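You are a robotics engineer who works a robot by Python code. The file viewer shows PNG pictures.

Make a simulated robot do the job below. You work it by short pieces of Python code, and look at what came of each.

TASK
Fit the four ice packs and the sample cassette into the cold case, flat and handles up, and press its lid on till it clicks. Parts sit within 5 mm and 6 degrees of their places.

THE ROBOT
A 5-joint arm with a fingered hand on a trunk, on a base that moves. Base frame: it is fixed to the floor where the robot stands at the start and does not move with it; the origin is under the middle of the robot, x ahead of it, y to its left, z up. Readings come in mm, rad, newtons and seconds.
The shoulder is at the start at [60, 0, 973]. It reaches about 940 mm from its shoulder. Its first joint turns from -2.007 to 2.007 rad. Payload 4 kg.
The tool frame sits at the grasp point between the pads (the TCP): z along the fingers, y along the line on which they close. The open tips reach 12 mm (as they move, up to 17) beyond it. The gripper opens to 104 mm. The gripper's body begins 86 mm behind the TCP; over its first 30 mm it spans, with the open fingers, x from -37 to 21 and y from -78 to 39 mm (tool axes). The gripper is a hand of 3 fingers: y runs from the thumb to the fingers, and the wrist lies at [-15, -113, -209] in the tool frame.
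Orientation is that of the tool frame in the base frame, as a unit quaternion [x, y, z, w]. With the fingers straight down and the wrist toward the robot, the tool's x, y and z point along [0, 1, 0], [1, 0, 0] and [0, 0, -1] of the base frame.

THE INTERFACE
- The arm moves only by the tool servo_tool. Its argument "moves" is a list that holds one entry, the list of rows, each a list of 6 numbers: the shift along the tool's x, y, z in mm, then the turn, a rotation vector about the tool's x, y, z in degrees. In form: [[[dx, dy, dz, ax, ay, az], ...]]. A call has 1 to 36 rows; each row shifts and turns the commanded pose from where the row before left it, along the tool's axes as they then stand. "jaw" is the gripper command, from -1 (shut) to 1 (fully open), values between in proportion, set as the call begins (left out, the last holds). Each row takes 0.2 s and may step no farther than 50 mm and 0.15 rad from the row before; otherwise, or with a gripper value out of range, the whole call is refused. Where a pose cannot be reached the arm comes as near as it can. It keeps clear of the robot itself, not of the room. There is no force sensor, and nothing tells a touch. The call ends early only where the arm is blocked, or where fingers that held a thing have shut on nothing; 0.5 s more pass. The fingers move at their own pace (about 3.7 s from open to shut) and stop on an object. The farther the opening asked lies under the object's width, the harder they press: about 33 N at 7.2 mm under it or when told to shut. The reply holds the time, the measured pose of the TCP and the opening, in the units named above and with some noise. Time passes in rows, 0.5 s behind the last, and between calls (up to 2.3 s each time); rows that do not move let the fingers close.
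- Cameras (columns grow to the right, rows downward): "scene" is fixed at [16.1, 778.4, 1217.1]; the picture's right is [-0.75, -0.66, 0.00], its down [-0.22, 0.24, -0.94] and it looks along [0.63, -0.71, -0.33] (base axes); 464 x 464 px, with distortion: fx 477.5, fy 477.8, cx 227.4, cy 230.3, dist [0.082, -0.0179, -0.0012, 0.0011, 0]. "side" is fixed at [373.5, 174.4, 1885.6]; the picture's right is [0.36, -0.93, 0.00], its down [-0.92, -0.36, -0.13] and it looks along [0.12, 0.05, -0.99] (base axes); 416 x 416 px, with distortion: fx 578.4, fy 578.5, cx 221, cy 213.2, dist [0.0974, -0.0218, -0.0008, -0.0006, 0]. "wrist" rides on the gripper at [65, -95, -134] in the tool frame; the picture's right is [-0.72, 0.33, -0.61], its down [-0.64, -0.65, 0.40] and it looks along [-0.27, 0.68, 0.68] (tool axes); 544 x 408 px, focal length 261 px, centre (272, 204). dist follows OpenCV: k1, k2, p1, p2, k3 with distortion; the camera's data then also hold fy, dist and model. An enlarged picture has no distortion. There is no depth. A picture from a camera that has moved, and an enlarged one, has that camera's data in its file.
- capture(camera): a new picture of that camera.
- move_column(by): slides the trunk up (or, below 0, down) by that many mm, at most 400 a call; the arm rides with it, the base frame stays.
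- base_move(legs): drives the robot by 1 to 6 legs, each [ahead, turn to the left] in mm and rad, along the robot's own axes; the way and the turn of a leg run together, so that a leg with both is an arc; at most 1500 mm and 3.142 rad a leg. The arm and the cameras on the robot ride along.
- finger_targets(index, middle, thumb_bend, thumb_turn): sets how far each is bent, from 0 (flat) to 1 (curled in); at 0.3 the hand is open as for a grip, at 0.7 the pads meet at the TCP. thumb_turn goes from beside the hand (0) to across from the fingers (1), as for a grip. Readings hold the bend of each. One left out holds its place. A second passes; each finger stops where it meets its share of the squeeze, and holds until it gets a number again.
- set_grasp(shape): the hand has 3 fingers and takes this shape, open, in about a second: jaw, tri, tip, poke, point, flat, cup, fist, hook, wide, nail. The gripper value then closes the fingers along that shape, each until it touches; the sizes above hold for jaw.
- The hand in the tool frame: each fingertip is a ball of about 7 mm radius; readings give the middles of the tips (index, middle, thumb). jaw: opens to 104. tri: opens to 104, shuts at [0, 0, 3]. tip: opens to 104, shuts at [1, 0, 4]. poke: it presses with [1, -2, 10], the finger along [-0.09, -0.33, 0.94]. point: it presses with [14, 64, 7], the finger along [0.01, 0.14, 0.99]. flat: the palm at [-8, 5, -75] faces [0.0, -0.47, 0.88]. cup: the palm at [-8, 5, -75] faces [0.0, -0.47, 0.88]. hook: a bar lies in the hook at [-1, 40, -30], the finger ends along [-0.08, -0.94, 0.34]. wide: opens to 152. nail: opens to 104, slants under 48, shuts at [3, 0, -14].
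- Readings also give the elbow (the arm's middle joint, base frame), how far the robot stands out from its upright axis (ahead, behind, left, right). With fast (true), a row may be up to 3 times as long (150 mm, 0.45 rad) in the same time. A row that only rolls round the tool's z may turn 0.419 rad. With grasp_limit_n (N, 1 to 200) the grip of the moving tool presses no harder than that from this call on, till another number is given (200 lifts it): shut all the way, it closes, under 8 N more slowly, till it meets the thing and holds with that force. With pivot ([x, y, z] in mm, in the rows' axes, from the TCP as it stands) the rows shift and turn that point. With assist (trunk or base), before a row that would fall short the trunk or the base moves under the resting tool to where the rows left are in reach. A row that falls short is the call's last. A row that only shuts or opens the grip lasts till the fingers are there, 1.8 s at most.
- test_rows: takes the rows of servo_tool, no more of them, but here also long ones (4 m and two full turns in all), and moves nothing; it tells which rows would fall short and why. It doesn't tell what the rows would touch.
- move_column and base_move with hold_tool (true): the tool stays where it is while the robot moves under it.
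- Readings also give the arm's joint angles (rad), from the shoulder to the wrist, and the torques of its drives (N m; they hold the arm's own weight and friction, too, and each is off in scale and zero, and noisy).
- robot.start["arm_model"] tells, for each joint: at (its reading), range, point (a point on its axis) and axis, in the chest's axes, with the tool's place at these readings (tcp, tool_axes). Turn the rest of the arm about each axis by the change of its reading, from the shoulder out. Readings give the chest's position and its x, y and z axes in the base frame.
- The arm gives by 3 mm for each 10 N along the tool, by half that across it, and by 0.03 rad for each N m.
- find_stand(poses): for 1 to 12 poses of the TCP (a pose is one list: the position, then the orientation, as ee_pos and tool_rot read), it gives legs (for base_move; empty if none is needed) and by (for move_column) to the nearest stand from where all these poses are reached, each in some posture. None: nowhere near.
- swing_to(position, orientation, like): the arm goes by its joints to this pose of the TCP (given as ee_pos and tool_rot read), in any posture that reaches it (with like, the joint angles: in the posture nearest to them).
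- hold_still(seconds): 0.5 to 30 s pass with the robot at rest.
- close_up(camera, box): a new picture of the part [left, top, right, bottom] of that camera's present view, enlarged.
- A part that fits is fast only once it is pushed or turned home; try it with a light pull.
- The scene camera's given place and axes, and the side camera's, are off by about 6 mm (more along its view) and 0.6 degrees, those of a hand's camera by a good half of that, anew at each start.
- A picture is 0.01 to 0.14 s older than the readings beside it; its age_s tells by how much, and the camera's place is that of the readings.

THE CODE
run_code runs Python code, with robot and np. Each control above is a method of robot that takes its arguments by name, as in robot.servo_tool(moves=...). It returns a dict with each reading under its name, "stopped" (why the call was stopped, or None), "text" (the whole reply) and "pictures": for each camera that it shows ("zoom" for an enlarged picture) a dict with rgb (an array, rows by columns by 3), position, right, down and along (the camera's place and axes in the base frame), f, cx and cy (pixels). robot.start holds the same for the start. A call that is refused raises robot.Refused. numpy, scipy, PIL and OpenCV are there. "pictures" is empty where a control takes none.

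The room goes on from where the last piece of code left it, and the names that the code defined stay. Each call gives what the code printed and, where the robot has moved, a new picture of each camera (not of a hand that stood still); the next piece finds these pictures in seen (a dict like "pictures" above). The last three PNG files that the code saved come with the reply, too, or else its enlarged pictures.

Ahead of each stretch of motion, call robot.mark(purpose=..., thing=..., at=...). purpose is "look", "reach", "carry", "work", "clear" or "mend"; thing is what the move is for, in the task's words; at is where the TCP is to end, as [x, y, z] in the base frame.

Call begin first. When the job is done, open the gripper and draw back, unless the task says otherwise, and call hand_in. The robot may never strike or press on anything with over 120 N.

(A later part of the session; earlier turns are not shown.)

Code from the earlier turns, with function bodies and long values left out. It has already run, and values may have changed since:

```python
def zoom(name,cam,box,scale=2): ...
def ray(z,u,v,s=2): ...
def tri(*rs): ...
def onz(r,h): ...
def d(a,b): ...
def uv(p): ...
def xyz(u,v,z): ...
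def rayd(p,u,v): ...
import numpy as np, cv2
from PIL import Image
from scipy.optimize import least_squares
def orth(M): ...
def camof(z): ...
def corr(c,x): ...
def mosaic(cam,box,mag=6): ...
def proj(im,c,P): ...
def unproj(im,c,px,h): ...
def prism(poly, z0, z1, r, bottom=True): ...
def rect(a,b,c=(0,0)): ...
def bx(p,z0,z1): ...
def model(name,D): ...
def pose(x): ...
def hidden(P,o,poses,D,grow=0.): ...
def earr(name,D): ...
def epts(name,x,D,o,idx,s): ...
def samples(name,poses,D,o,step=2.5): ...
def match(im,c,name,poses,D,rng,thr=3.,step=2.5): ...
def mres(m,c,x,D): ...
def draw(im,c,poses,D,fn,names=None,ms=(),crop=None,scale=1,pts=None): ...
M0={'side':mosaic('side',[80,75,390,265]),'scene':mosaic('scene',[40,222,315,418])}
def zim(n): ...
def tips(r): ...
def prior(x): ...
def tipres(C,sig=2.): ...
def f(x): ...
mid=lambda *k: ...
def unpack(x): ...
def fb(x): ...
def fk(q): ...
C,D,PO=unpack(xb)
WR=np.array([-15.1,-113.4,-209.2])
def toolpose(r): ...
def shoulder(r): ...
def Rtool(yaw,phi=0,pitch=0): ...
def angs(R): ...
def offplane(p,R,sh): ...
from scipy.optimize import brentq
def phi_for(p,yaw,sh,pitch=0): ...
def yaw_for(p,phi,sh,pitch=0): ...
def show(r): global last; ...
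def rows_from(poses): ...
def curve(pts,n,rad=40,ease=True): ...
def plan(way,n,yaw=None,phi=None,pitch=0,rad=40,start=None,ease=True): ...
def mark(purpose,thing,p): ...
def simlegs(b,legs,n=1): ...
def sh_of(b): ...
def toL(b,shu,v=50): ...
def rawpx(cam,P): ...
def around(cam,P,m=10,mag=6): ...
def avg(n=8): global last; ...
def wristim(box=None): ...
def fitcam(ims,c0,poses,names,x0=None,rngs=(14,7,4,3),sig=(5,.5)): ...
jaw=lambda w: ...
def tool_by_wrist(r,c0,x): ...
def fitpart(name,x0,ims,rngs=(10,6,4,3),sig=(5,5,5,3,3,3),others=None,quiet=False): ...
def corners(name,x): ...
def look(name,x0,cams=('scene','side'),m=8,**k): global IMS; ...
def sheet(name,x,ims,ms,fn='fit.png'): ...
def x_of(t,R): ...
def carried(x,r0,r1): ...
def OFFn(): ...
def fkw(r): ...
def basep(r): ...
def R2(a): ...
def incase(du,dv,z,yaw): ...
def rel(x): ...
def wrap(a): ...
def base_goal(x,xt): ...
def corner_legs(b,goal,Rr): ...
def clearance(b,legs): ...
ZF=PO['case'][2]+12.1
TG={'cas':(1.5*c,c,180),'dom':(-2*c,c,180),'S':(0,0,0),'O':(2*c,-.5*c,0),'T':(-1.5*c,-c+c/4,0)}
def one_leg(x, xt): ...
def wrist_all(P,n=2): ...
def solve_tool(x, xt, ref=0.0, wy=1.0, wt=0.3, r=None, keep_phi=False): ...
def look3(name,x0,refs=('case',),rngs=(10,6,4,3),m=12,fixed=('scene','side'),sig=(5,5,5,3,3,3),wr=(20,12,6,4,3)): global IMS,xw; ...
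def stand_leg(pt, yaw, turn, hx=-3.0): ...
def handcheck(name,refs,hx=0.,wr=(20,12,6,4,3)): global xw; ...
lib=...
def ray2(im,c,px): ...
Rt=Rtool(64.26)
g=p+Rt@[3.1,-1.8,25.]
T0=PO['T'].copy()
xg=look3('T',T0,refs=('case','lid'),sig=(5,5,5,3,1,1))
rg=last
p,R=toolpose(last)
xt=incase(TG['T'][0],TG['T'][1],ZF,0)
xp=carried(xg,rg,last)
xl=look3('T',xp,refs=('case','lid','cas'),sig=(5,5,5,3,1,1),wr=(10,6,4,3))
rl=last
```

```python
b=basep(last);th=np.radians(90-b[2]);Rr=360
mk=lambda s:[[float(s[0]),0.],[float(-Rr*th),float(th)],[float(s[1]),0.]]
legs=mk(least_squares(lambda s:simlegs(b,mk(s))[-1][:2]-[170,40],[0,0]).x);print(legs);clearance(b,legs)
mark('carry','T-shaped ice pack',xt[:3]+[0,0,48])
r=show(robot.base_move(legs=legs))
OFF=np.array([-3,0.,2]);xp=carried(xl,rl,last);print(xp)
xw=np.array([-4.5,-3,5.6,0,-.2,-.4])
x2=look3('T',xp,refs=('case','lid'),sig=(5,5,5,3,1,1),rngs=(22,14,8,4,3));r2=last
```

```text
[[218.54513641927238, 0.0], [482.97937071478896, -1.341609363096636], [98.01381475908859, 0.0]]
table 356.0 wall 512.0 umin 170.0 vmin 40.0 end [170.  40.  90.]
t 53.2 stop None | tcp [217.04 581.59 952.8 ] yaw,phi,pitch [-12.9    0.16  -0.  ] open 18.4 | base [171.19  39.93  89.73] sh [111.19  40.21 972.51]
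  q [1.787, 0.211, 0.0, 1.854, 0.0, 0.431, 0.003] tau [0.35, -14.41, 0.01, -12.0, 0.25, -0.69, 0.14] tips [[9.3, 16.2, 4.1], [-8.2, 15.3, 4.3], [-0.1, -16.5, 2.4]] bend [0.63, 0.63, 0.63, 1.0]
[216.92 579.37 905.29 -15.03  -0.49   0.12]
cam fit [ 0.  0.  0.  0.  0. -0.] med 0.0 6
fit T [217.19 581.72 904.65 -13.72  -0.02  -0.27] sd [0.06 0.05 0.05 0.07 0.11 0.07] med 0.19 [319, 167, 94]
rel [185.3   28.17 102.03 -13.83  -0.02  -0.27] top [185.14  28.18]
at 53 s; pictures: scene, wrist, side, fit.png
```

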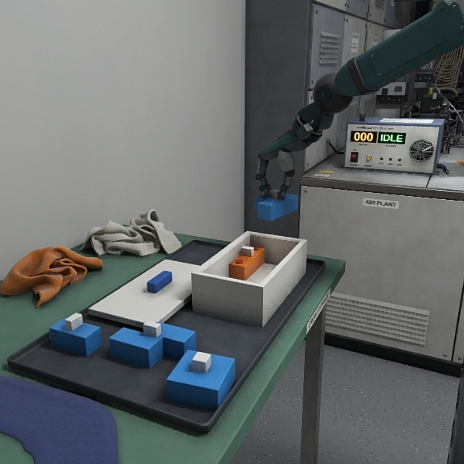

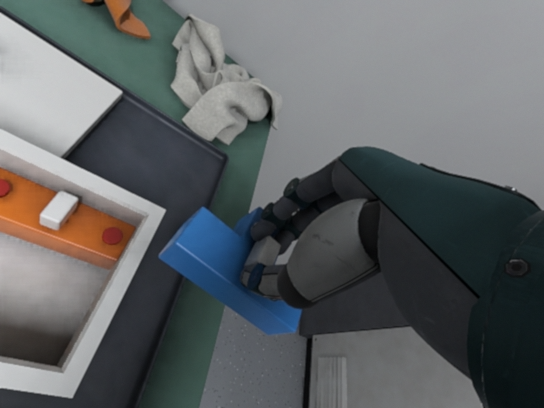

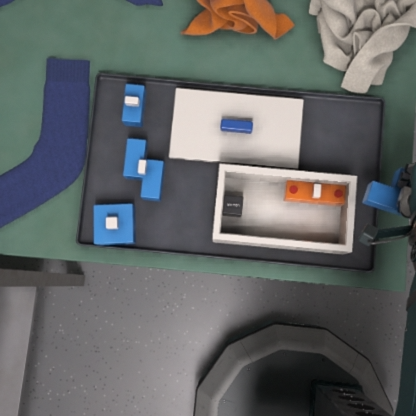

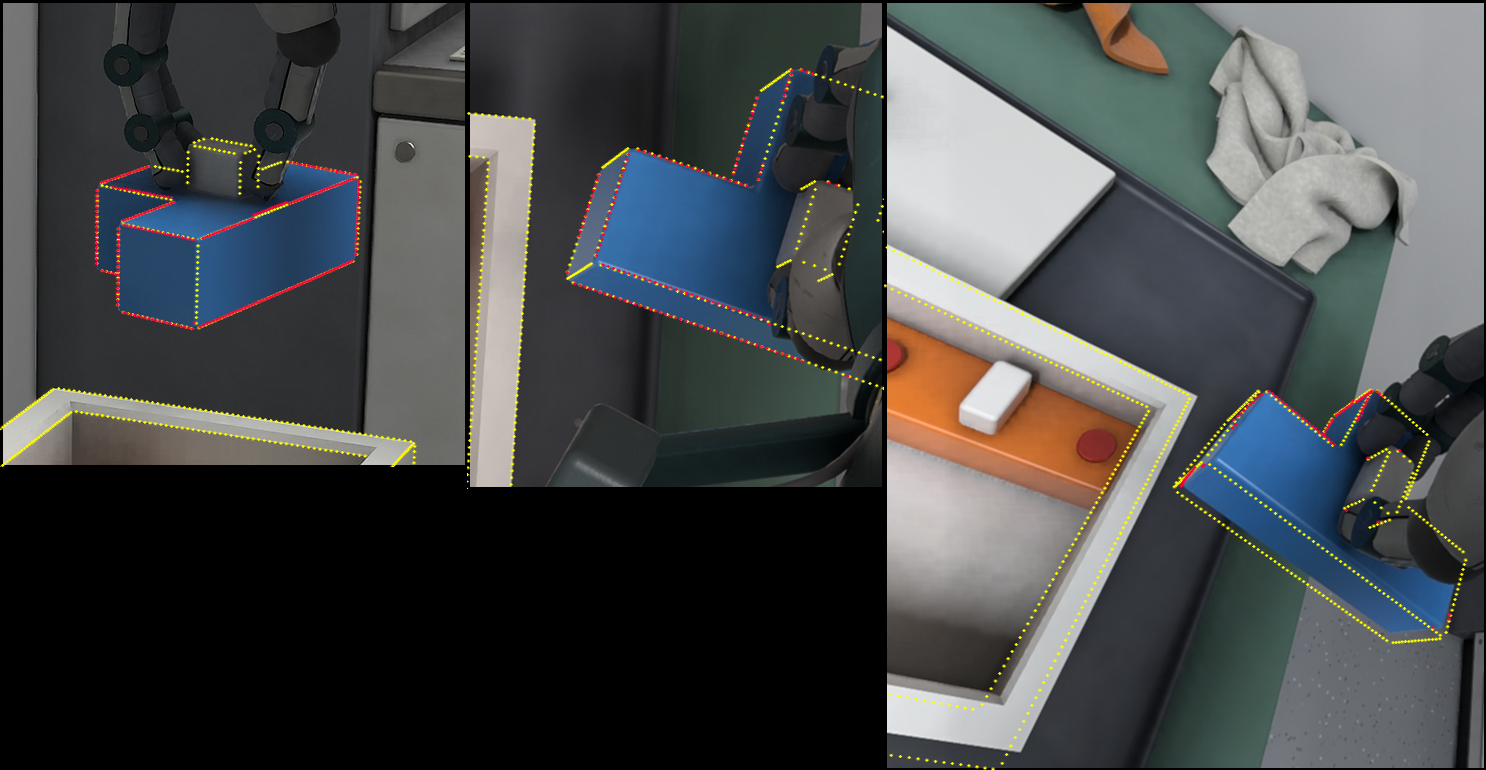

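```python
lib=lib.replace("&(ln>.35*ln.max())","&(dep>30)&(ln>.3*im['f']/np.maximum(dep,1))").replace("p=proj(im,c,Q);t=proj","dep=(Q-c['o'])@c['R'][2];p=proj(im,c,Q);t=proj")
open('lib.py','w').write(lib);exec(lib)
xw=np.array([-3.5,-4,5.6,0,-.2,-.4])
x2=look3('T',x2,refs=('case','lid','cas'),sig=(5,5,5,3,1,1))
OFF=np.array([-2.2,-.7,2.2])
def place_leg(x,xt,turn=0.):
    b=basep(last);e=(R2(-x[3])@(shoulder(last)[:2]+OFF[:2]-x[:2]));k=int(np.argmin(abs(e)));th=np.radians(turn)
    # keep the shoulder on the same line through the part (part frame), as the arm only reaches in and out along it
    p,R=toolpose(last);wv=R2(-x[3])@((p+R@WR)[:2]+OFF[:2]-x[:2]);d=(e-wv)/np.linalg.norm(e-wv)
    def f(s): q=R2(-xt[3])@(sh_of(simlegs(b,[[s,th]])[-1])+OFF[:2]-xt[:2])-wv;return d[0]*q[1]-d[1]*q[0]
    s=brentq(f,-900,900);print('leg',s,turn);return [[float(s),float(th)]]
legs=place_leg(x2,xt);clearance(basep(last),legs)
r=show(robot.base_move(legs=legs))
x3=carried(x2,r2,last);r3=last
y=solve_tool(x3,incase(TG['T'][0]+2.5,TG['T'][1]+.3,PO['case'][2]+D['H']+6,0),wt=.7)
p=y[:3]
r=show(robot.servo_tool(moves=[plan([p+[0,0,21],p],9,phi=y[3],pitch=y[4],rad=25)]))
x4=look3('T',carried(x3,r3,last),refs=('case','lid'),sig=(5,5,5,3,1,1));r4=last;print(TG['T'])
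```

```text
cam fit [-7.63 -3.92  4.87 -0.06 -0.93 -0.74] med 0.3105827799002512 399
fit T [217.12 581.5  904.72 -13.87   0.04  -0.36] sd [0.05 0.04 0.05 0.06 0.1  0.07] med 0.24 [333, 203, 308]
rel [185.23  27.95 102.1  -13.97   0.04  -0.36] top [185.02  27.92]
leg 106.91234548317948 0.0
table 389.0 wall 1003.0 umin 64.0 vmin 40.0 end [64.28 40.43 89.73]
t 54.8 stop None | tcp [109.5  582.59 953.  ] yaw,phi,pitch [-12.9    0.16  -0.  ] open 18.4 | base [64.2  39.94 89.69] sh [  4.2   40.26 973.  ]
  q [1.787, 0.211, 0.0, 1.854, 0.0, 0.431, 0.003] tau [0.15, -14.49, -0.26, -12.1, 0.22, -0.7, 0.15] tips [[9.3, 16.2, 4.1], [-8.2, 15.3, 4.3], [-0.1, -16.5, 2.4]] bend [0.63, 0.63, 0.63, 1.0]
solve: tool [-19.82 525.94 931.02   0.01   0.12] part rel [-51.8  -26.85  80.33  -0.15   0.01  -0.49]
plan end [-19.82 525.94 931.02] [1.03 0.01 0.12] start mismatch 0.11
t 57.0 stop None | tcp [-18.04 527.63 931.5 ] yaw,phi,pitch [ 0.93  0.04 -0.25] open 18.4 | base [64.17 39.84 89.67] sh [  4.17  40.19 973.  ]
  q [1.55, 0.061, 0.0, 2.108, 0.0, 0.323, -0.002] tau [0.45, -11.39, -0.1, -11.44, 0.19, -0.73, 0.15] tips [[9.3, 16.2, 4.1], [-8.2, 15.3, 4.3], [-0.1, -16.5, 2.4]] bend [0.63, 0.63, 0.63, 1.0]
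cam fit [-5.09 -2.61  5.93 -0.21 -0.09 -0.44] med 0.18830388799547232 726
fit T [-18.55 528.29 882.71   0.3    0.29  -0.29] sd [0.05 0.05 0.05 0.05 0.1  0.07] med 0.27 [329, 113, 295]
rel [-50.54 -24.83  80.09   0.19   0.29  -0.29] top [-50.71 -25.  ]
(np.float64(-54.3047866382035), np.float64(-27.15239331910175), 0)
at 57 s; pictures: scene, wrist, side, fit.png
```

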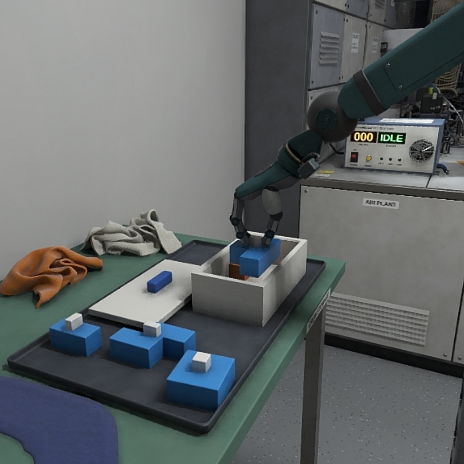

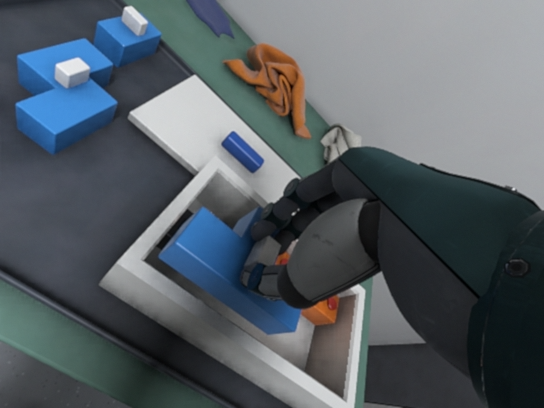

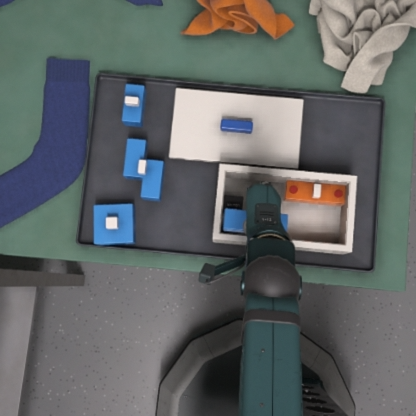

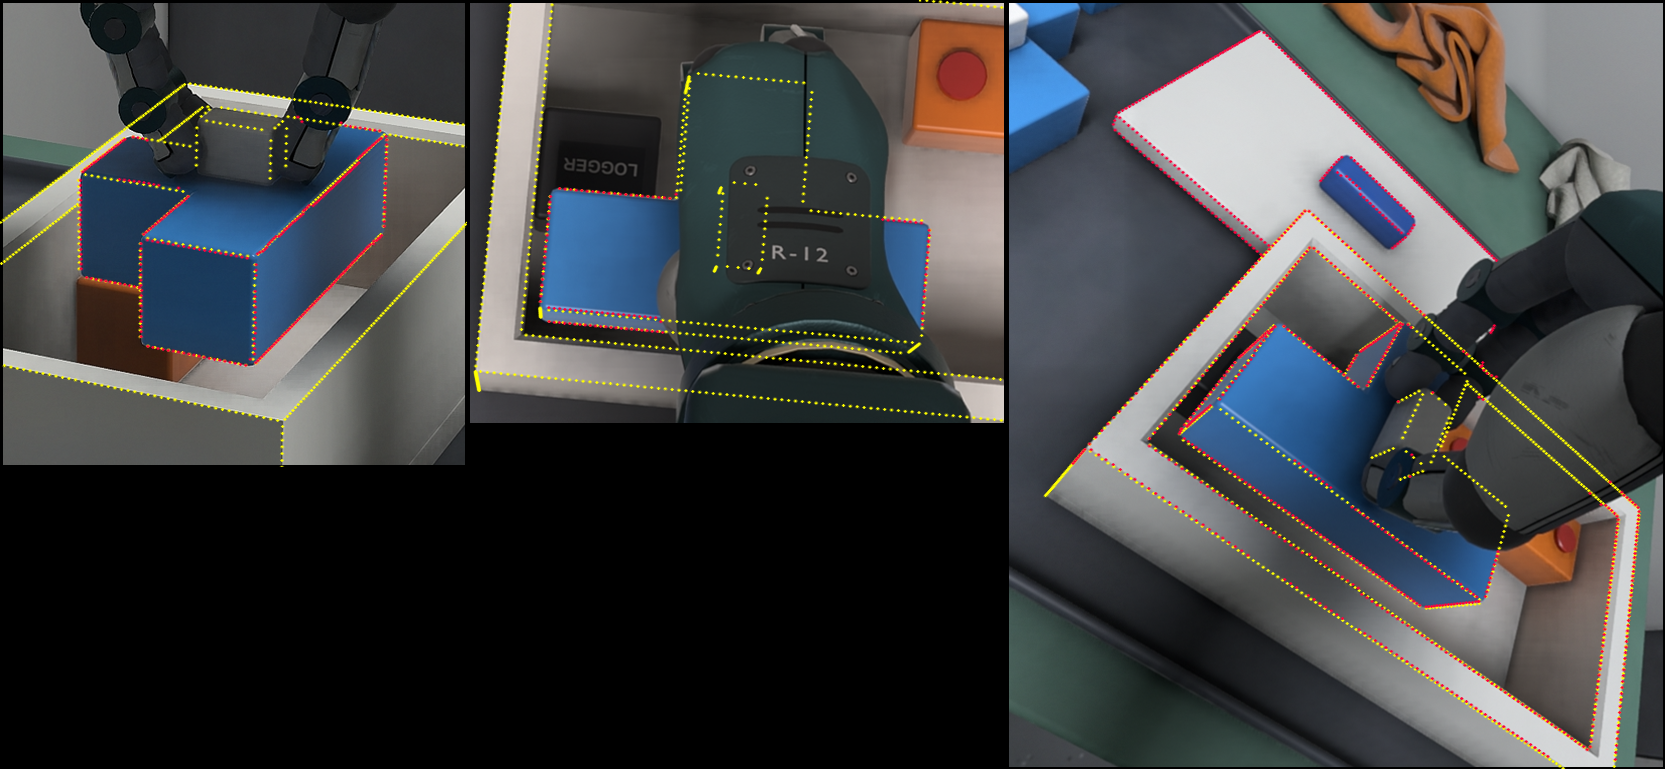

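```python
im=IMS[0][0];cc=C['scene']
# resample the scene picture onto the upright plane through the handle
vv,zz=np.meshgrid(np.arange(55,-55,-.125),np.arange(70,-10,-.125))
im=around('scene',np.array([x4[:3]+[0,s,h] for s in(-55,55) for h in(20,105)]),3)
G=x4[:3]+np.stack([0*vv,vv,zz+D['h']],-1).reshape(-1,3);px=proj(im,cc,G)-.5
a=cv2.remap(im['rgb'],px[:,0].reshape(vv.shape).astype('f4'),px[:,1].reshape(vv.shape).astype('f4'),cv2.INTER_CUBIC)
a=(255*(a/255.)**.6).astype(np.uint8)
for v in range(-50,51,10): cv2.line(a,(int((55-v)*8),0),(int((55-v)*8),640),(255,255,0),1);cv2.putText(a,str(v),(int((55-v)*8)+2,12),0,.45,(255,255,0))
for z in range(0,70,10): cv2.line(a,(0,int((70-z)*8)),(880,int((70-z)*8)),(255,255,0),1);cv2.putText(a,str(z),(2,int((70-z)*8)-2),0,.45,(255,255,0))
Image.fromarray(a).save('m1.png')
d_=x4[:3]+[0,0,55]-cc['o'];print(d_/np.linalg.norm(d_))
print('chamfer top',rel(np.r_[unproj(M0['side'],C['side'],(830,948),PO['case'][2]+D['H']),0,0,0]),rel(np.r_[unproj(M0['side'],C['side'],(1591,1019),PO['case'][2]+D['H']),0,0,0]))
```

```text
[ 0.87  0.36 -0.34]
chamfer top [-111.1   -56.91   74.33   -0.1     0.      0.  ] [111.18 -56.91  74.33  -0.1    0.     0.  ]
at 57 s; pictures: m1.png
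```

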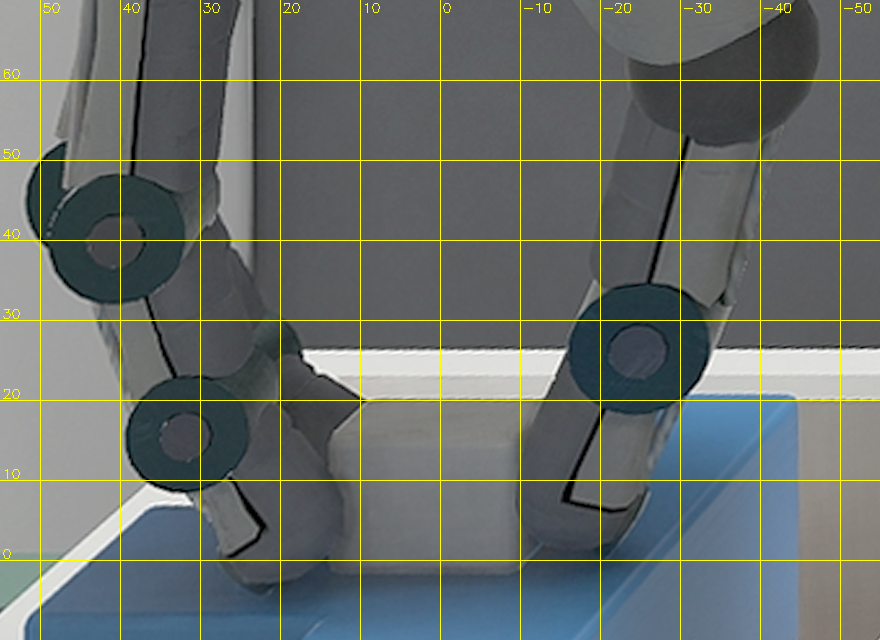

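```python
xt=incase(-53.3,-27.6,ZF+38,0);xt[4]=-4.5
y=solve_tool(x4,xt,wt=.7);p=y[:3]
mark('carry','T-shaped ice pack',p+[-1.7,0,-31.5])
r=show(robot.servo_tool(moves=[plan([p],5,phi=y[3],pitch=y[4])]))
PO['log']=incase(-90.5,0,ZF,0);D['gh']=31.;D['gw']=34.6
x5=look3('T',carried(x4,r4,last),refs=('case','lid'),sig=(5,5,5,3,1,1));r5=last
```

```text
solve: tool [-20.58 529.12 901.45   0.35   4.53] part rel [-53.3  -27.6   50.1   -0.01  -4.5   -0.04]
plan end [-20.58 529.12 901.45] [0.57 0.35 4.53] start mismatch -0.16
t 58.4 stop None | tcp [-20.68 527.13 900.4 ] yaw,phi,pitch [0.78 0.2  4.72] open 18.4 | base [64.14 39.75 89.67] sh [  4.14  40.09 973.  ]
  q [1.545, 0.143, 0.0, 2.075, 0.0, 0.36, 0.007] tau [0.36, -12.34, -0.02, -11.02, 0.22, -0.71, 0.09] tips [[9.3, 16.2, 4.1], [-8.2, 15.3, 4.3], [-0.1, -16.5, 2.4]] bend [0.63, 0.63, 0.63, 1.0]
cam fit [-5.16 -1.34  4.73 -0.27 -0.24 -0.4 ] med 0.19880958200575372 742
fit T [-21.99 524.22 852.82  -0.11  -5.08   0.03] sd [0.06 0.08 0.08 0.08 0.13 0.1 ] med 0.17 [187, 92, 159]
rel [-53.98 -28.9   50.2   -0.22  -5.08   0.03] top [-53.96 -25.94]
at 58 s; pictures: scene, wrist, side, fit.png
```

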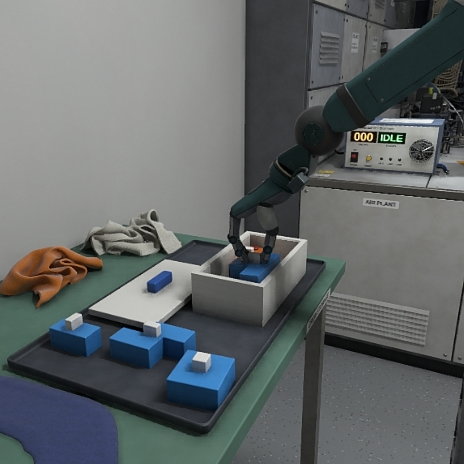

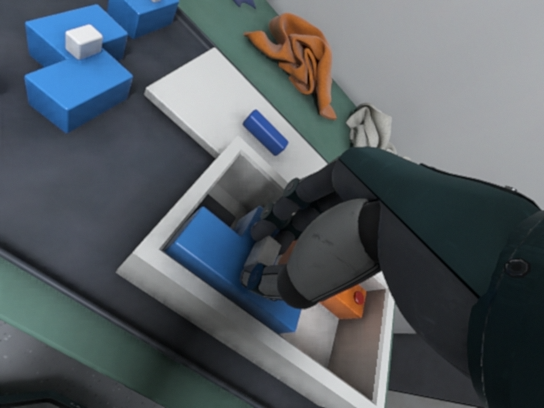

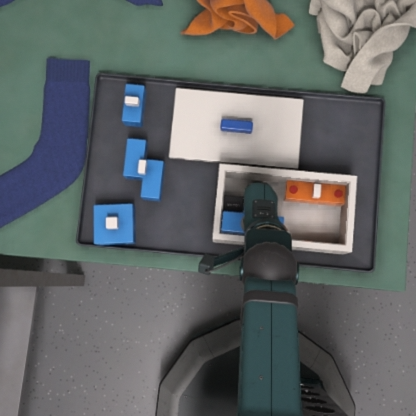

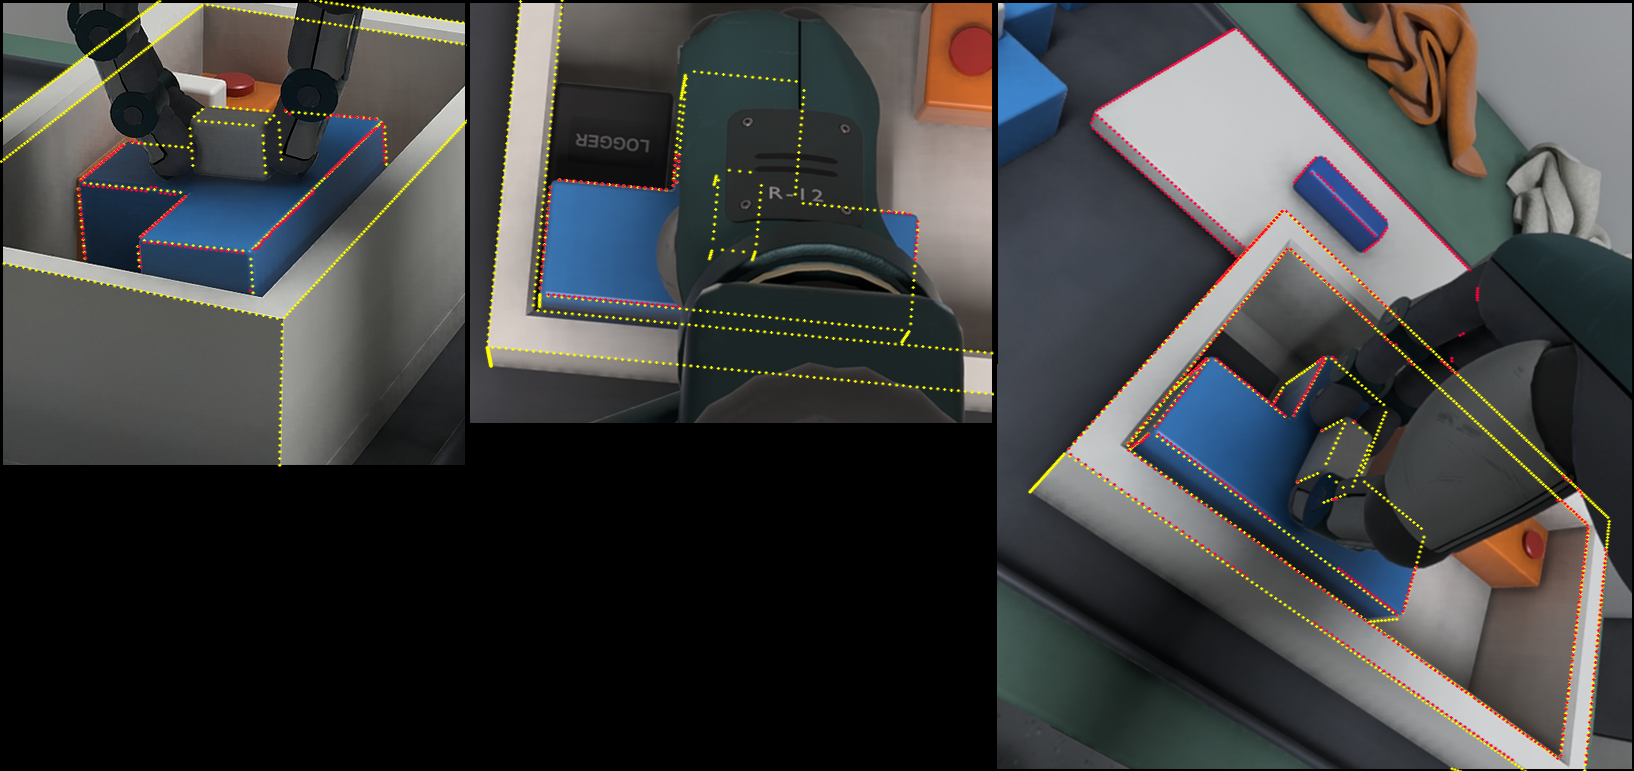

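```python
p,R=toolpose(last);a=angs(R)
g=p+[-.7,.7,-31.5]
mark('carry','T-shaped ice pack',g)
r=show(robot.servo_tool(moves=[plan([p+[0,.9,-4],p+[0,.8,-20],g],7,phi=a[1],pitch=a[2]-.1,rad=2)]))
x6=look3('T',carried(x5,r5,last),refs=('case','lid'),sig=(5,5,5,3,1,1));r6=last
```

```text
plan end [-21.38 527.83 868.9 ] [0.9  0.2  4.62] start mismatch 0.03
t 60.1 stop None | tcp [-21.96 528.12 869.6 ] yaw,phi,pitch [0.78 0.27 4.63] open 18.4 | base [64.17 39.84 89.67] sh [  4.17  40.19 973.  ]
  q [1.543, 0.197, 0.0, 2.11, 0.0, 0.271, 0.009] tau [0.4, -13.02, 0.09, -10.58, 0.23, -0.73, 0.12] tips [[9.3, 16.2, 4.1], [-8.2, 15.3, 4.3], [-0.1, -16.5, 2.4]] bend [0.63, 0.63, 0.63, 1.0]
cam fit [-4.12 -2.88  5.34 -0.22 -0.16 -0.26] med 0.17479712865015445 680
fit T [-23.45 524.92 821.21   0.24  -4.55   0.19] sd [0.14 0.14 0.17 0.12 0.21 0.22] med 0.1 [20, 69, 60]
rel [-55.44 -28.2   18.59   0.13  -4.55   0.19] top [-55.32 -25.54]
at 60 s; pictures: scene, wrist, side, fit.png
```

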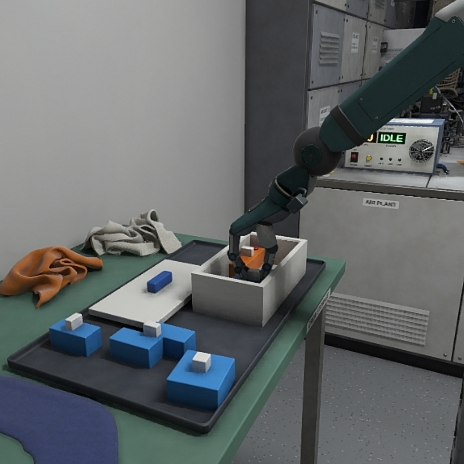

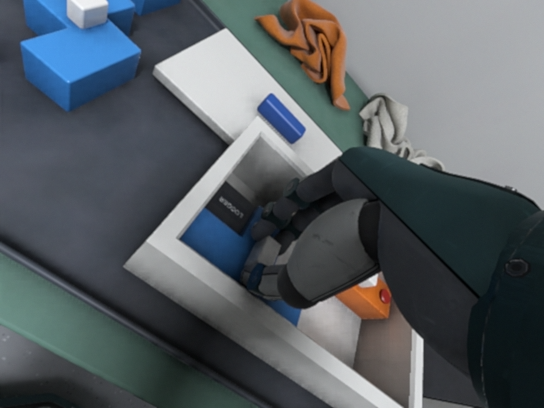

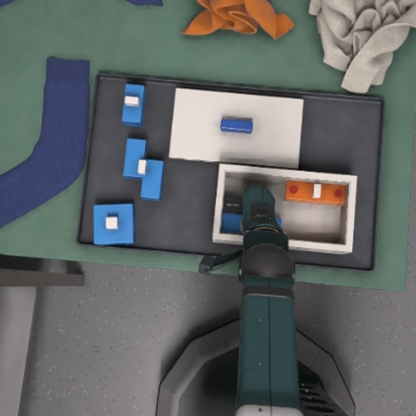

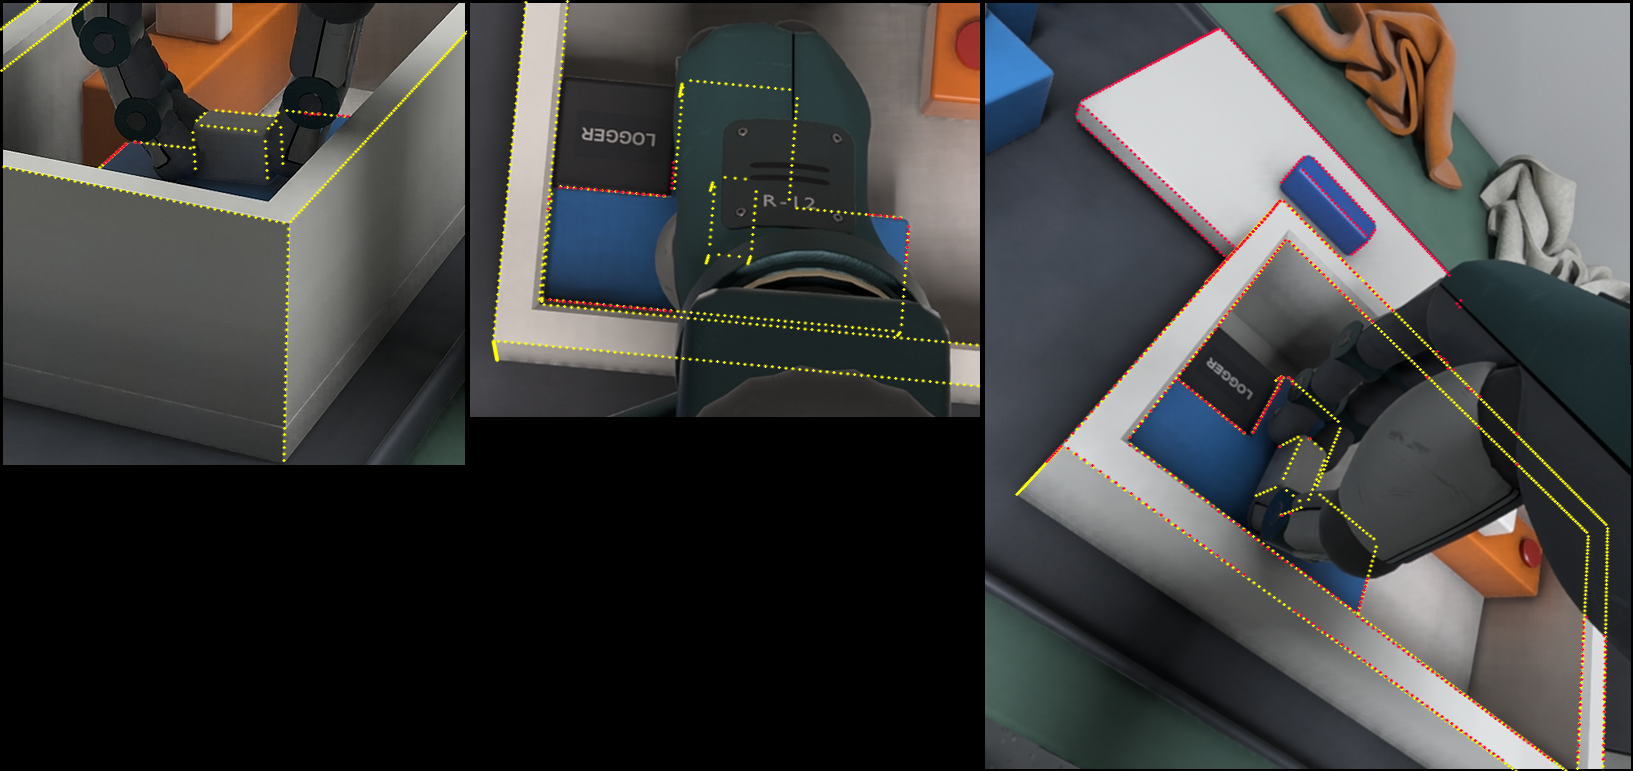

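```python
p,R=toolpose(last)
mark('clear','T-shaped ice pack',p+[0,0,50])
r=show(robot.finger_targets(index=.54,middle=.54))
x0=incase(-55.4,-27.5,ZF+2,0);x0[4]=-2
x7=look3('T',x0,refs=('case','lid'),sig=(5,5,5,3,3,1),rngs=(14,8,4,3))
```

```text
t 61.2 stop None | tcp [-21.87 527.68 869.9 ] yaw,phi,pitch [0.78 0.27 4.63] open 31.4 | base [64.24 39.72 89.67] sh [  4.24  40.07 973.  ]
  q [1.543, 0.197, 0.0, 2.11, 0.0, 0.271, 0.009] tau [0.27, -12.19, -0.15, -10.55, 0.2, -0.58, 0.11] tips [[10.4, 26.6, 4.3], [-8.4, 26.8, 3.6], [0.6, -18.2, 1.9]] bend [0.54, 0.54, 0.63, 1.0]
cam fit [-3.85 -3.73  4.86 -0.1  -0.2  -0.16] med 0.320695262866328 684
fit T [-21.29 529.04 814.32   3.09   0.19  -0.58] sd [0.14 0.25 0.17 0.11 0.38 0.22] med 0.32 [20, 71, 86]
rel [-53.27 -24.09  11.7    2.98   0.19  -0.58] top [-53.61 -24.2 ]
at 61 s; pictures: scene, wrist, side, fit.png
```

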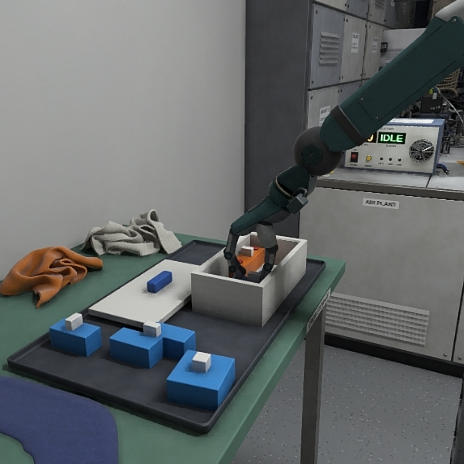

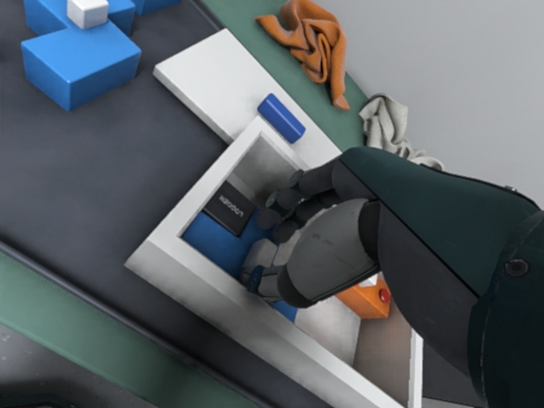

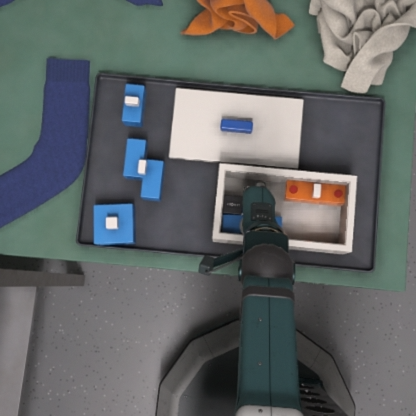

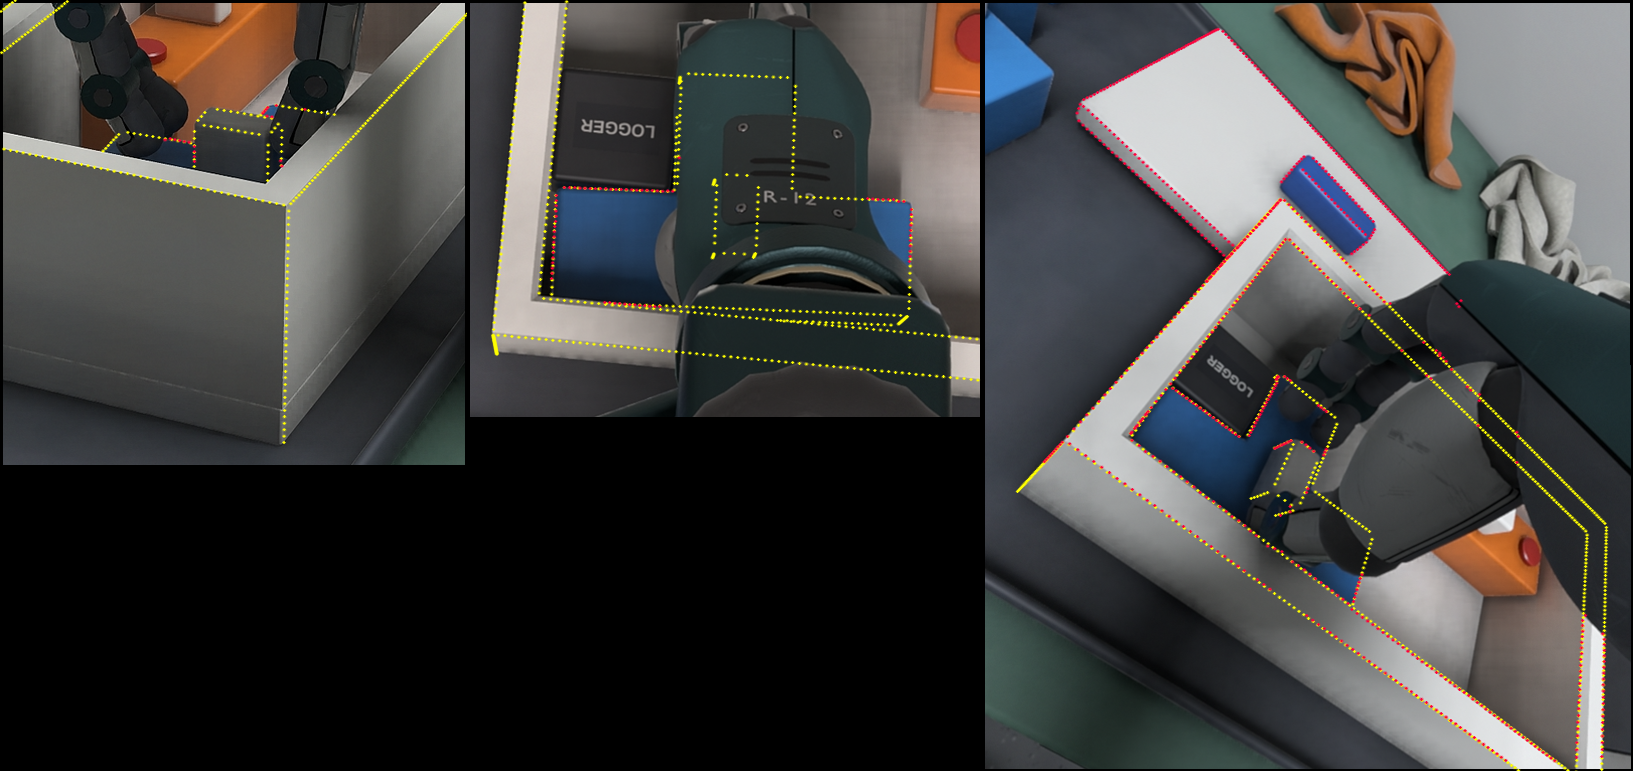

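```python
OFF=np.array([-3.7,-.2,2.])
p,R=toolpose(last);a=angs(R)
g=incase(-18-1.6,9,850.5,0)[:3]-OFF
mark('mend','T-shaped ice pack',g+[-4,-9,0])
r=show(robot.servo_tool(moves=[plan([p+[0,-1.5,6],p+[0,-1.5,17]],3,phi=a[1],pitch=a[2],rad=3,ease=False)]))
p,R=toolpose(last)
r=show(robot.servo_tool(moves=[plan([np.r_[g[:2],p[2]],g],8,yaw=0,pitch=7,rad=14)],jaw=jaw(6)))
pv,Rv=handcheck('T',['case','lid'])
print('tips rel',[rel(np.r_[q,0,0,0])[:3] for q in pv+(np.array(last['fingertips'])+[-1.6,0,3])@Rv.T])
```

```text
plan end [-21.87 526.18 886.9 ] [0.86 0.27 4.63] start mismatch 0.07
t 62.1 stop None | tcp [-21.47 525.07 886.7 ] yaw,phi,pitch [0.78 0.27 4.63] open 29.9 | base [64.14 39.75 89.67] sh [  4.14  40.09 973.  ]
  q [1.543, 0.162, 0.0, 2.098, 0.0, 0.318, 0.009] tau [0.18, -11.97, -0.18, -10.71, 0.25, -0.47, 0.08] tips [[7.5, 28.1, 3.5], [-11.0, 27.5, 4.0], [-0.5, -17.0, 3.5]] bend [0.54, 0.54, 0.63, 1.0]
plan end [ 16.02 562.38 848.5 ] [ 0.   -1.71  7.  ] start mismatch 0.02
t 64.2 stop None | tcp [ 17.8  559.63 849.3 ] yaw,phi,pitch [-0.12 -1.81  5.82] open 4.3 | base [64.02 38.95 89.67] sh [  4.02  39.29 972.19]
  q [1.614, 0.326, 0.0, 1.988, 0.0, 0.286, -0.059] tau [0.6, -13.17, -0.05, -13.59, 0.24, -1.65, 0.15] tips [[9.0, 9.8, 3.3], [-8.2, 6.7, 2.0], [-0.2, -11.6, 2.8]] bend [0.67, 0.71, 0.68, 1.0]
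cam fit [-5.   -5.55  4.52  0.12 -0.03 -0.3 ] med 0.30808385514081776 662
tool by wrist [ 13.93 559.05 850.03] [-0.27 -1.85  5.84] OFF [-3.87 -0.58  0.73] handle foot in tool [ 35.22 -29.8    4.2 ]
tips rel [array([-25.14,  15.  ,  39.92]), array([-8.01, 11.99, 42.08]), array([-16.1 ,  -6.27,  42.89])]
at 64 s; pictures: scene, wrist, side, fit.png
```

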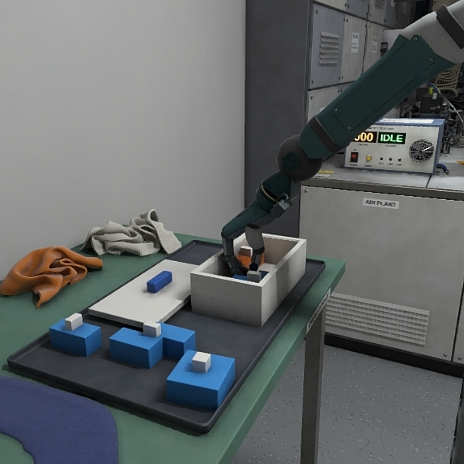

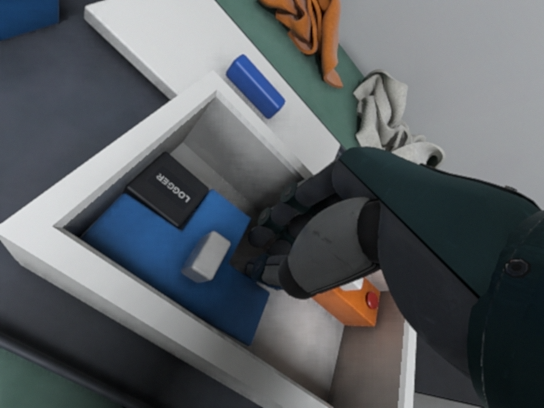

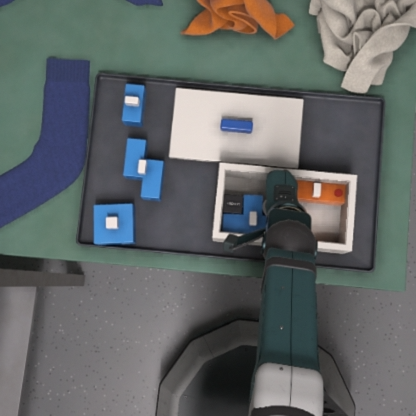

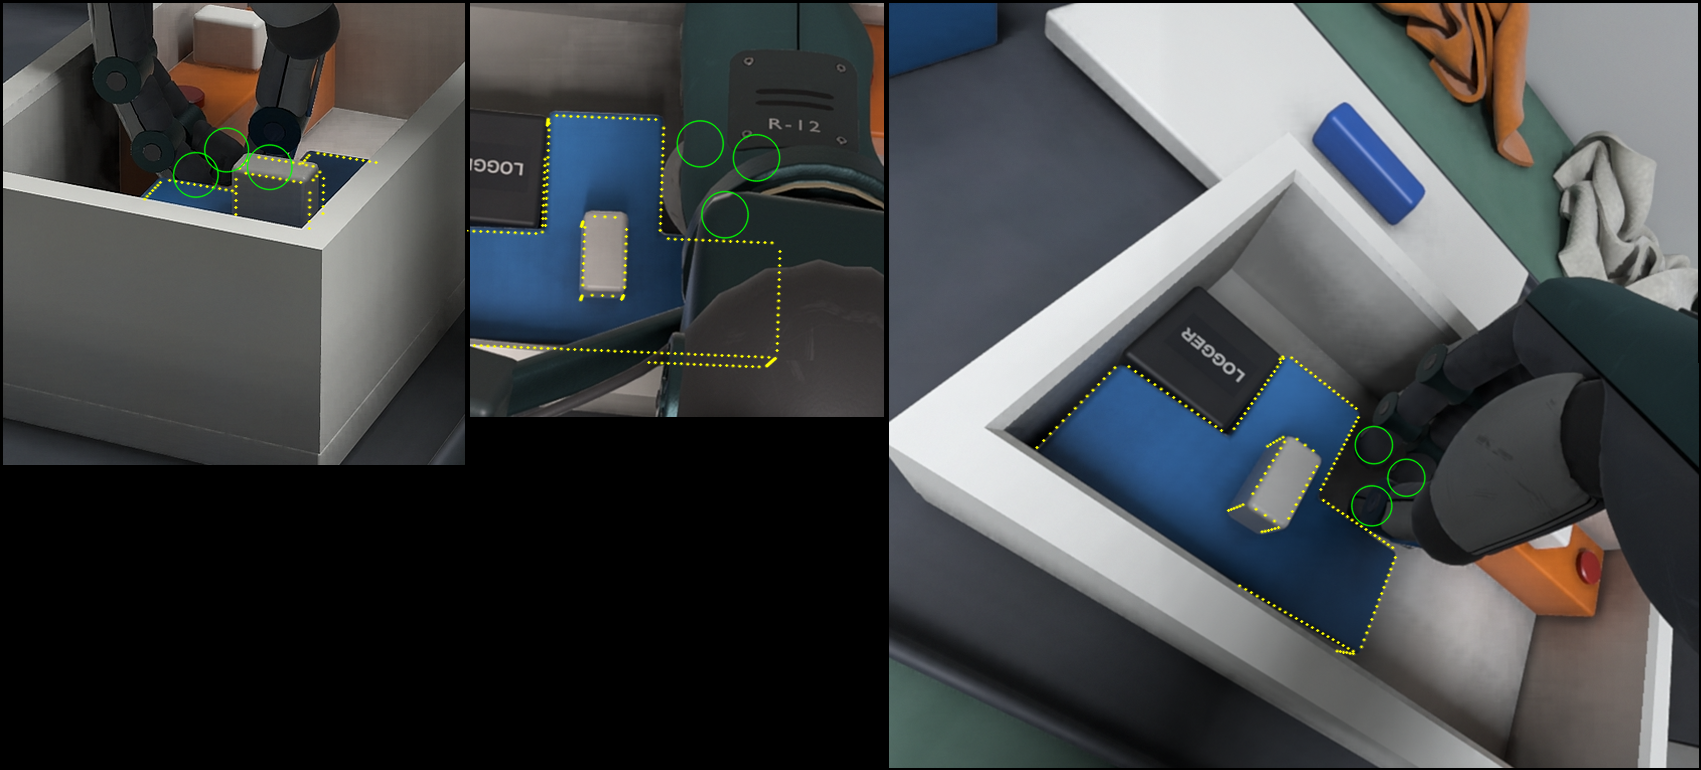

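```python
def lookflat(ns,cams=('scene','side'),rngs=(12,6,4,3),fn='fit.png',scale=1,sig=(5,5,.001,3,.001,.001)):
    P_=np.concatenate([corners(n,PO[n]) for n in ns]);IM=[(around(k,P_,6),C[k]) for k in cams];al=[]
    for n in ns:
        x0=np.r_[PO[n][:4],0,0];x,ms=fitpart(n,x0,IM,rngs=rngs,sig=sig,quiet=True);al+=ms
        if n=='case':
            keep={k:rel(np.r_[PO[k][:4],0,0]) for k in INSIDE};print('case',x,'moved',x[:4]-PO['case'][:4]);PO['case']=x[:4]
            for k,q in keep.items():PO[k]=incase(q[0],q[1],ZF,q[3])
        else: PO[n]=x;print(n,x,'rel',rel(x),[len(m['q']) for m in ms])
    a=[]
    for im,c_ in IM: draw(im,c_,PO,D,'/tmp/t.bmp',names=ns,ms=al,scale=scale);a.append(np.array(Image.open('/tmp/t.bmp')))
    h=max(q.shape[0] for q in a);Image.fromarray(np.concatenate([np.pad(q,((0,h-q.shape[0]),(0,0),(0,0))) for q in a],1)).save(fn);return IM
CASE0=PO['case'].copy();INSIDE=['log','cas','T']
IM=lookflat(['case','T','cas'])
print(fitpart('case',PO['case'],IM,rngs=(4,3))[0])
```

```text
case [ 31.85 555.15 802.62  -0.08  -0.    -0.  ] moved [-0.09  1.93  0.   -0.18]
T [-21.58 530.47 814.72   3.35   0.    -0.  ] rel [-53.4  -24.75  12.1    3.42   0.    -0.  ] [47, 147]
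cas [ 87.37 592.39 814.72 180.13   0.     0.  ] rel [ 55.47  37.31  12.1  180.21   0.     0.  ] [96, 213]
fit case [ 31.73 554.63 802.97  -0.08  -0.41   0.03] sd [0.03 0.03 0.03 0.01 0.02 0.01] med 0.08 [743, 732]
[ 31.73 554.63 802.97  -0.08  -0.41   0.03]
at 64 s; pictures: fit.png
```

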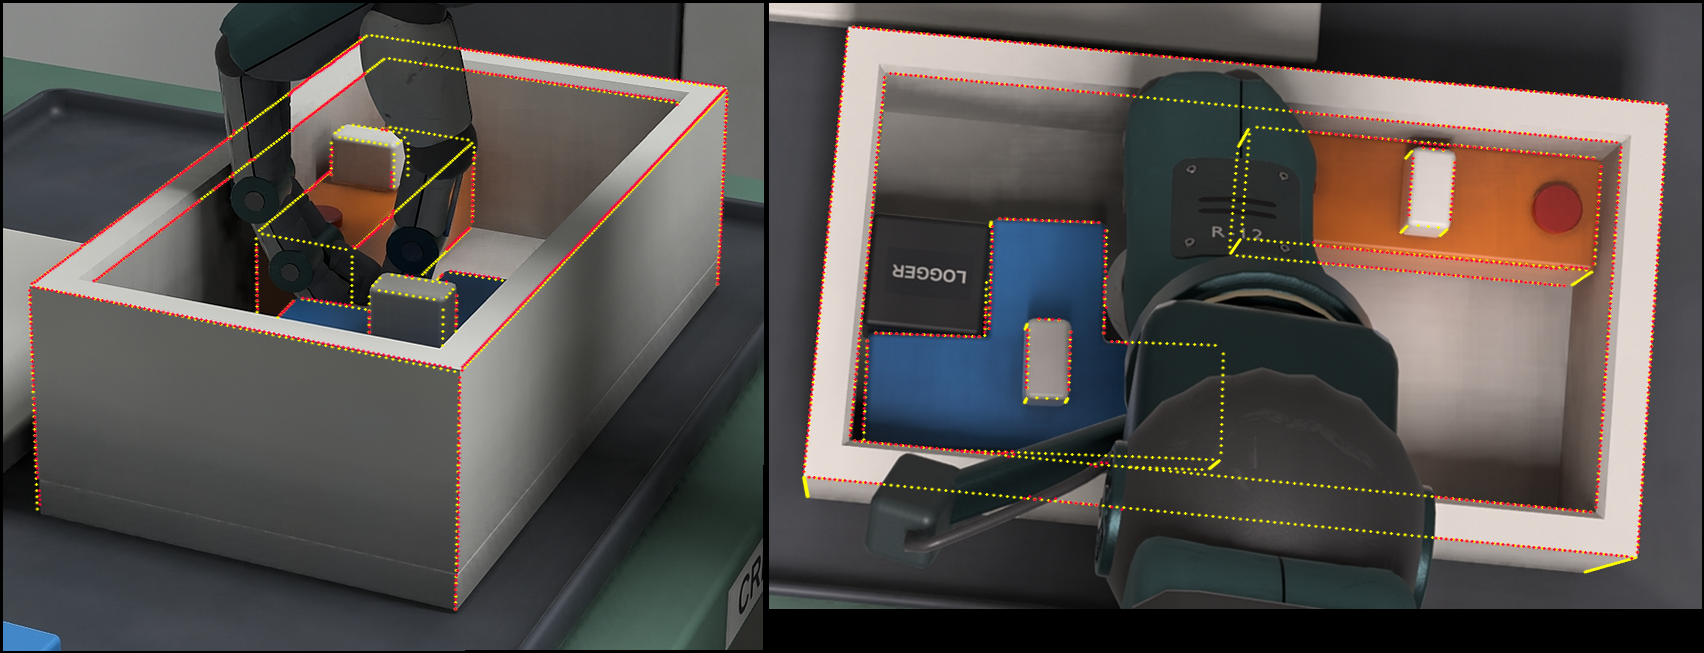

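```python
p,R=toolpose(last);a=angs(R)
mark('mend','T-shaped ice pack',p+[-6,-3,0])
r=show(robot.servo_tool(moves=[plan([p+[-3.2,-3.5,0],p+[-4.2,-5.8,0]],4,phi=a[1]+.4,pitch=a[2],rad=1,ease=False)]))
PO['case'][1]-=.5;PO['T']=incase(-55,-27.5,ZF,.8)
IM=lookflat(['case','T','cas'],rngs=(14,8,4,3))
```

```text
plan end [ 13.6  553.83 849.3 ] [-0.38 -1.41  5.82] start mismatch -0.02
t 65.6 stop None | tcp [ 14.   556.87 847.4 ] yaw,phi,pitch [-0.74 -1.07  6.69] open 5.3 | base [64.35 39.38 89.66] sh [  4.35  39.73 972.32]
  q [1.607, 0.323, 0.0, 1.997, 0.0, 0.291, -0.038] tau [-1.28, -13.94, 0.05, -13.04, 0.23, -1.27, 0.08] tips [[9.0, 9.8, 3.3], [-9.0, 12.7, 5.0], [-0.2, -11.6, 2.8]] bend [0.68, 0.65, 0.68, 1.0]
case [ 31.57 555.37 802.62   0.16  -0.     0.  ] moved [-0.28  0.72 -0.    0.24]
T [-21.65 528.   814.72  -0.1    0.    -0.  ] rel [-53.3  -27.22  12.1   -0.26   0.    -0.  ] [52, 121]
cas [ 87.02 593.17 814.72 180.52   0.     0.  ] rel [ 55.55  37.64  12.1  180.35   0.     0.  ] [97, 183]
at 66 s; pictures: scene, wrist, side, fit.png
```

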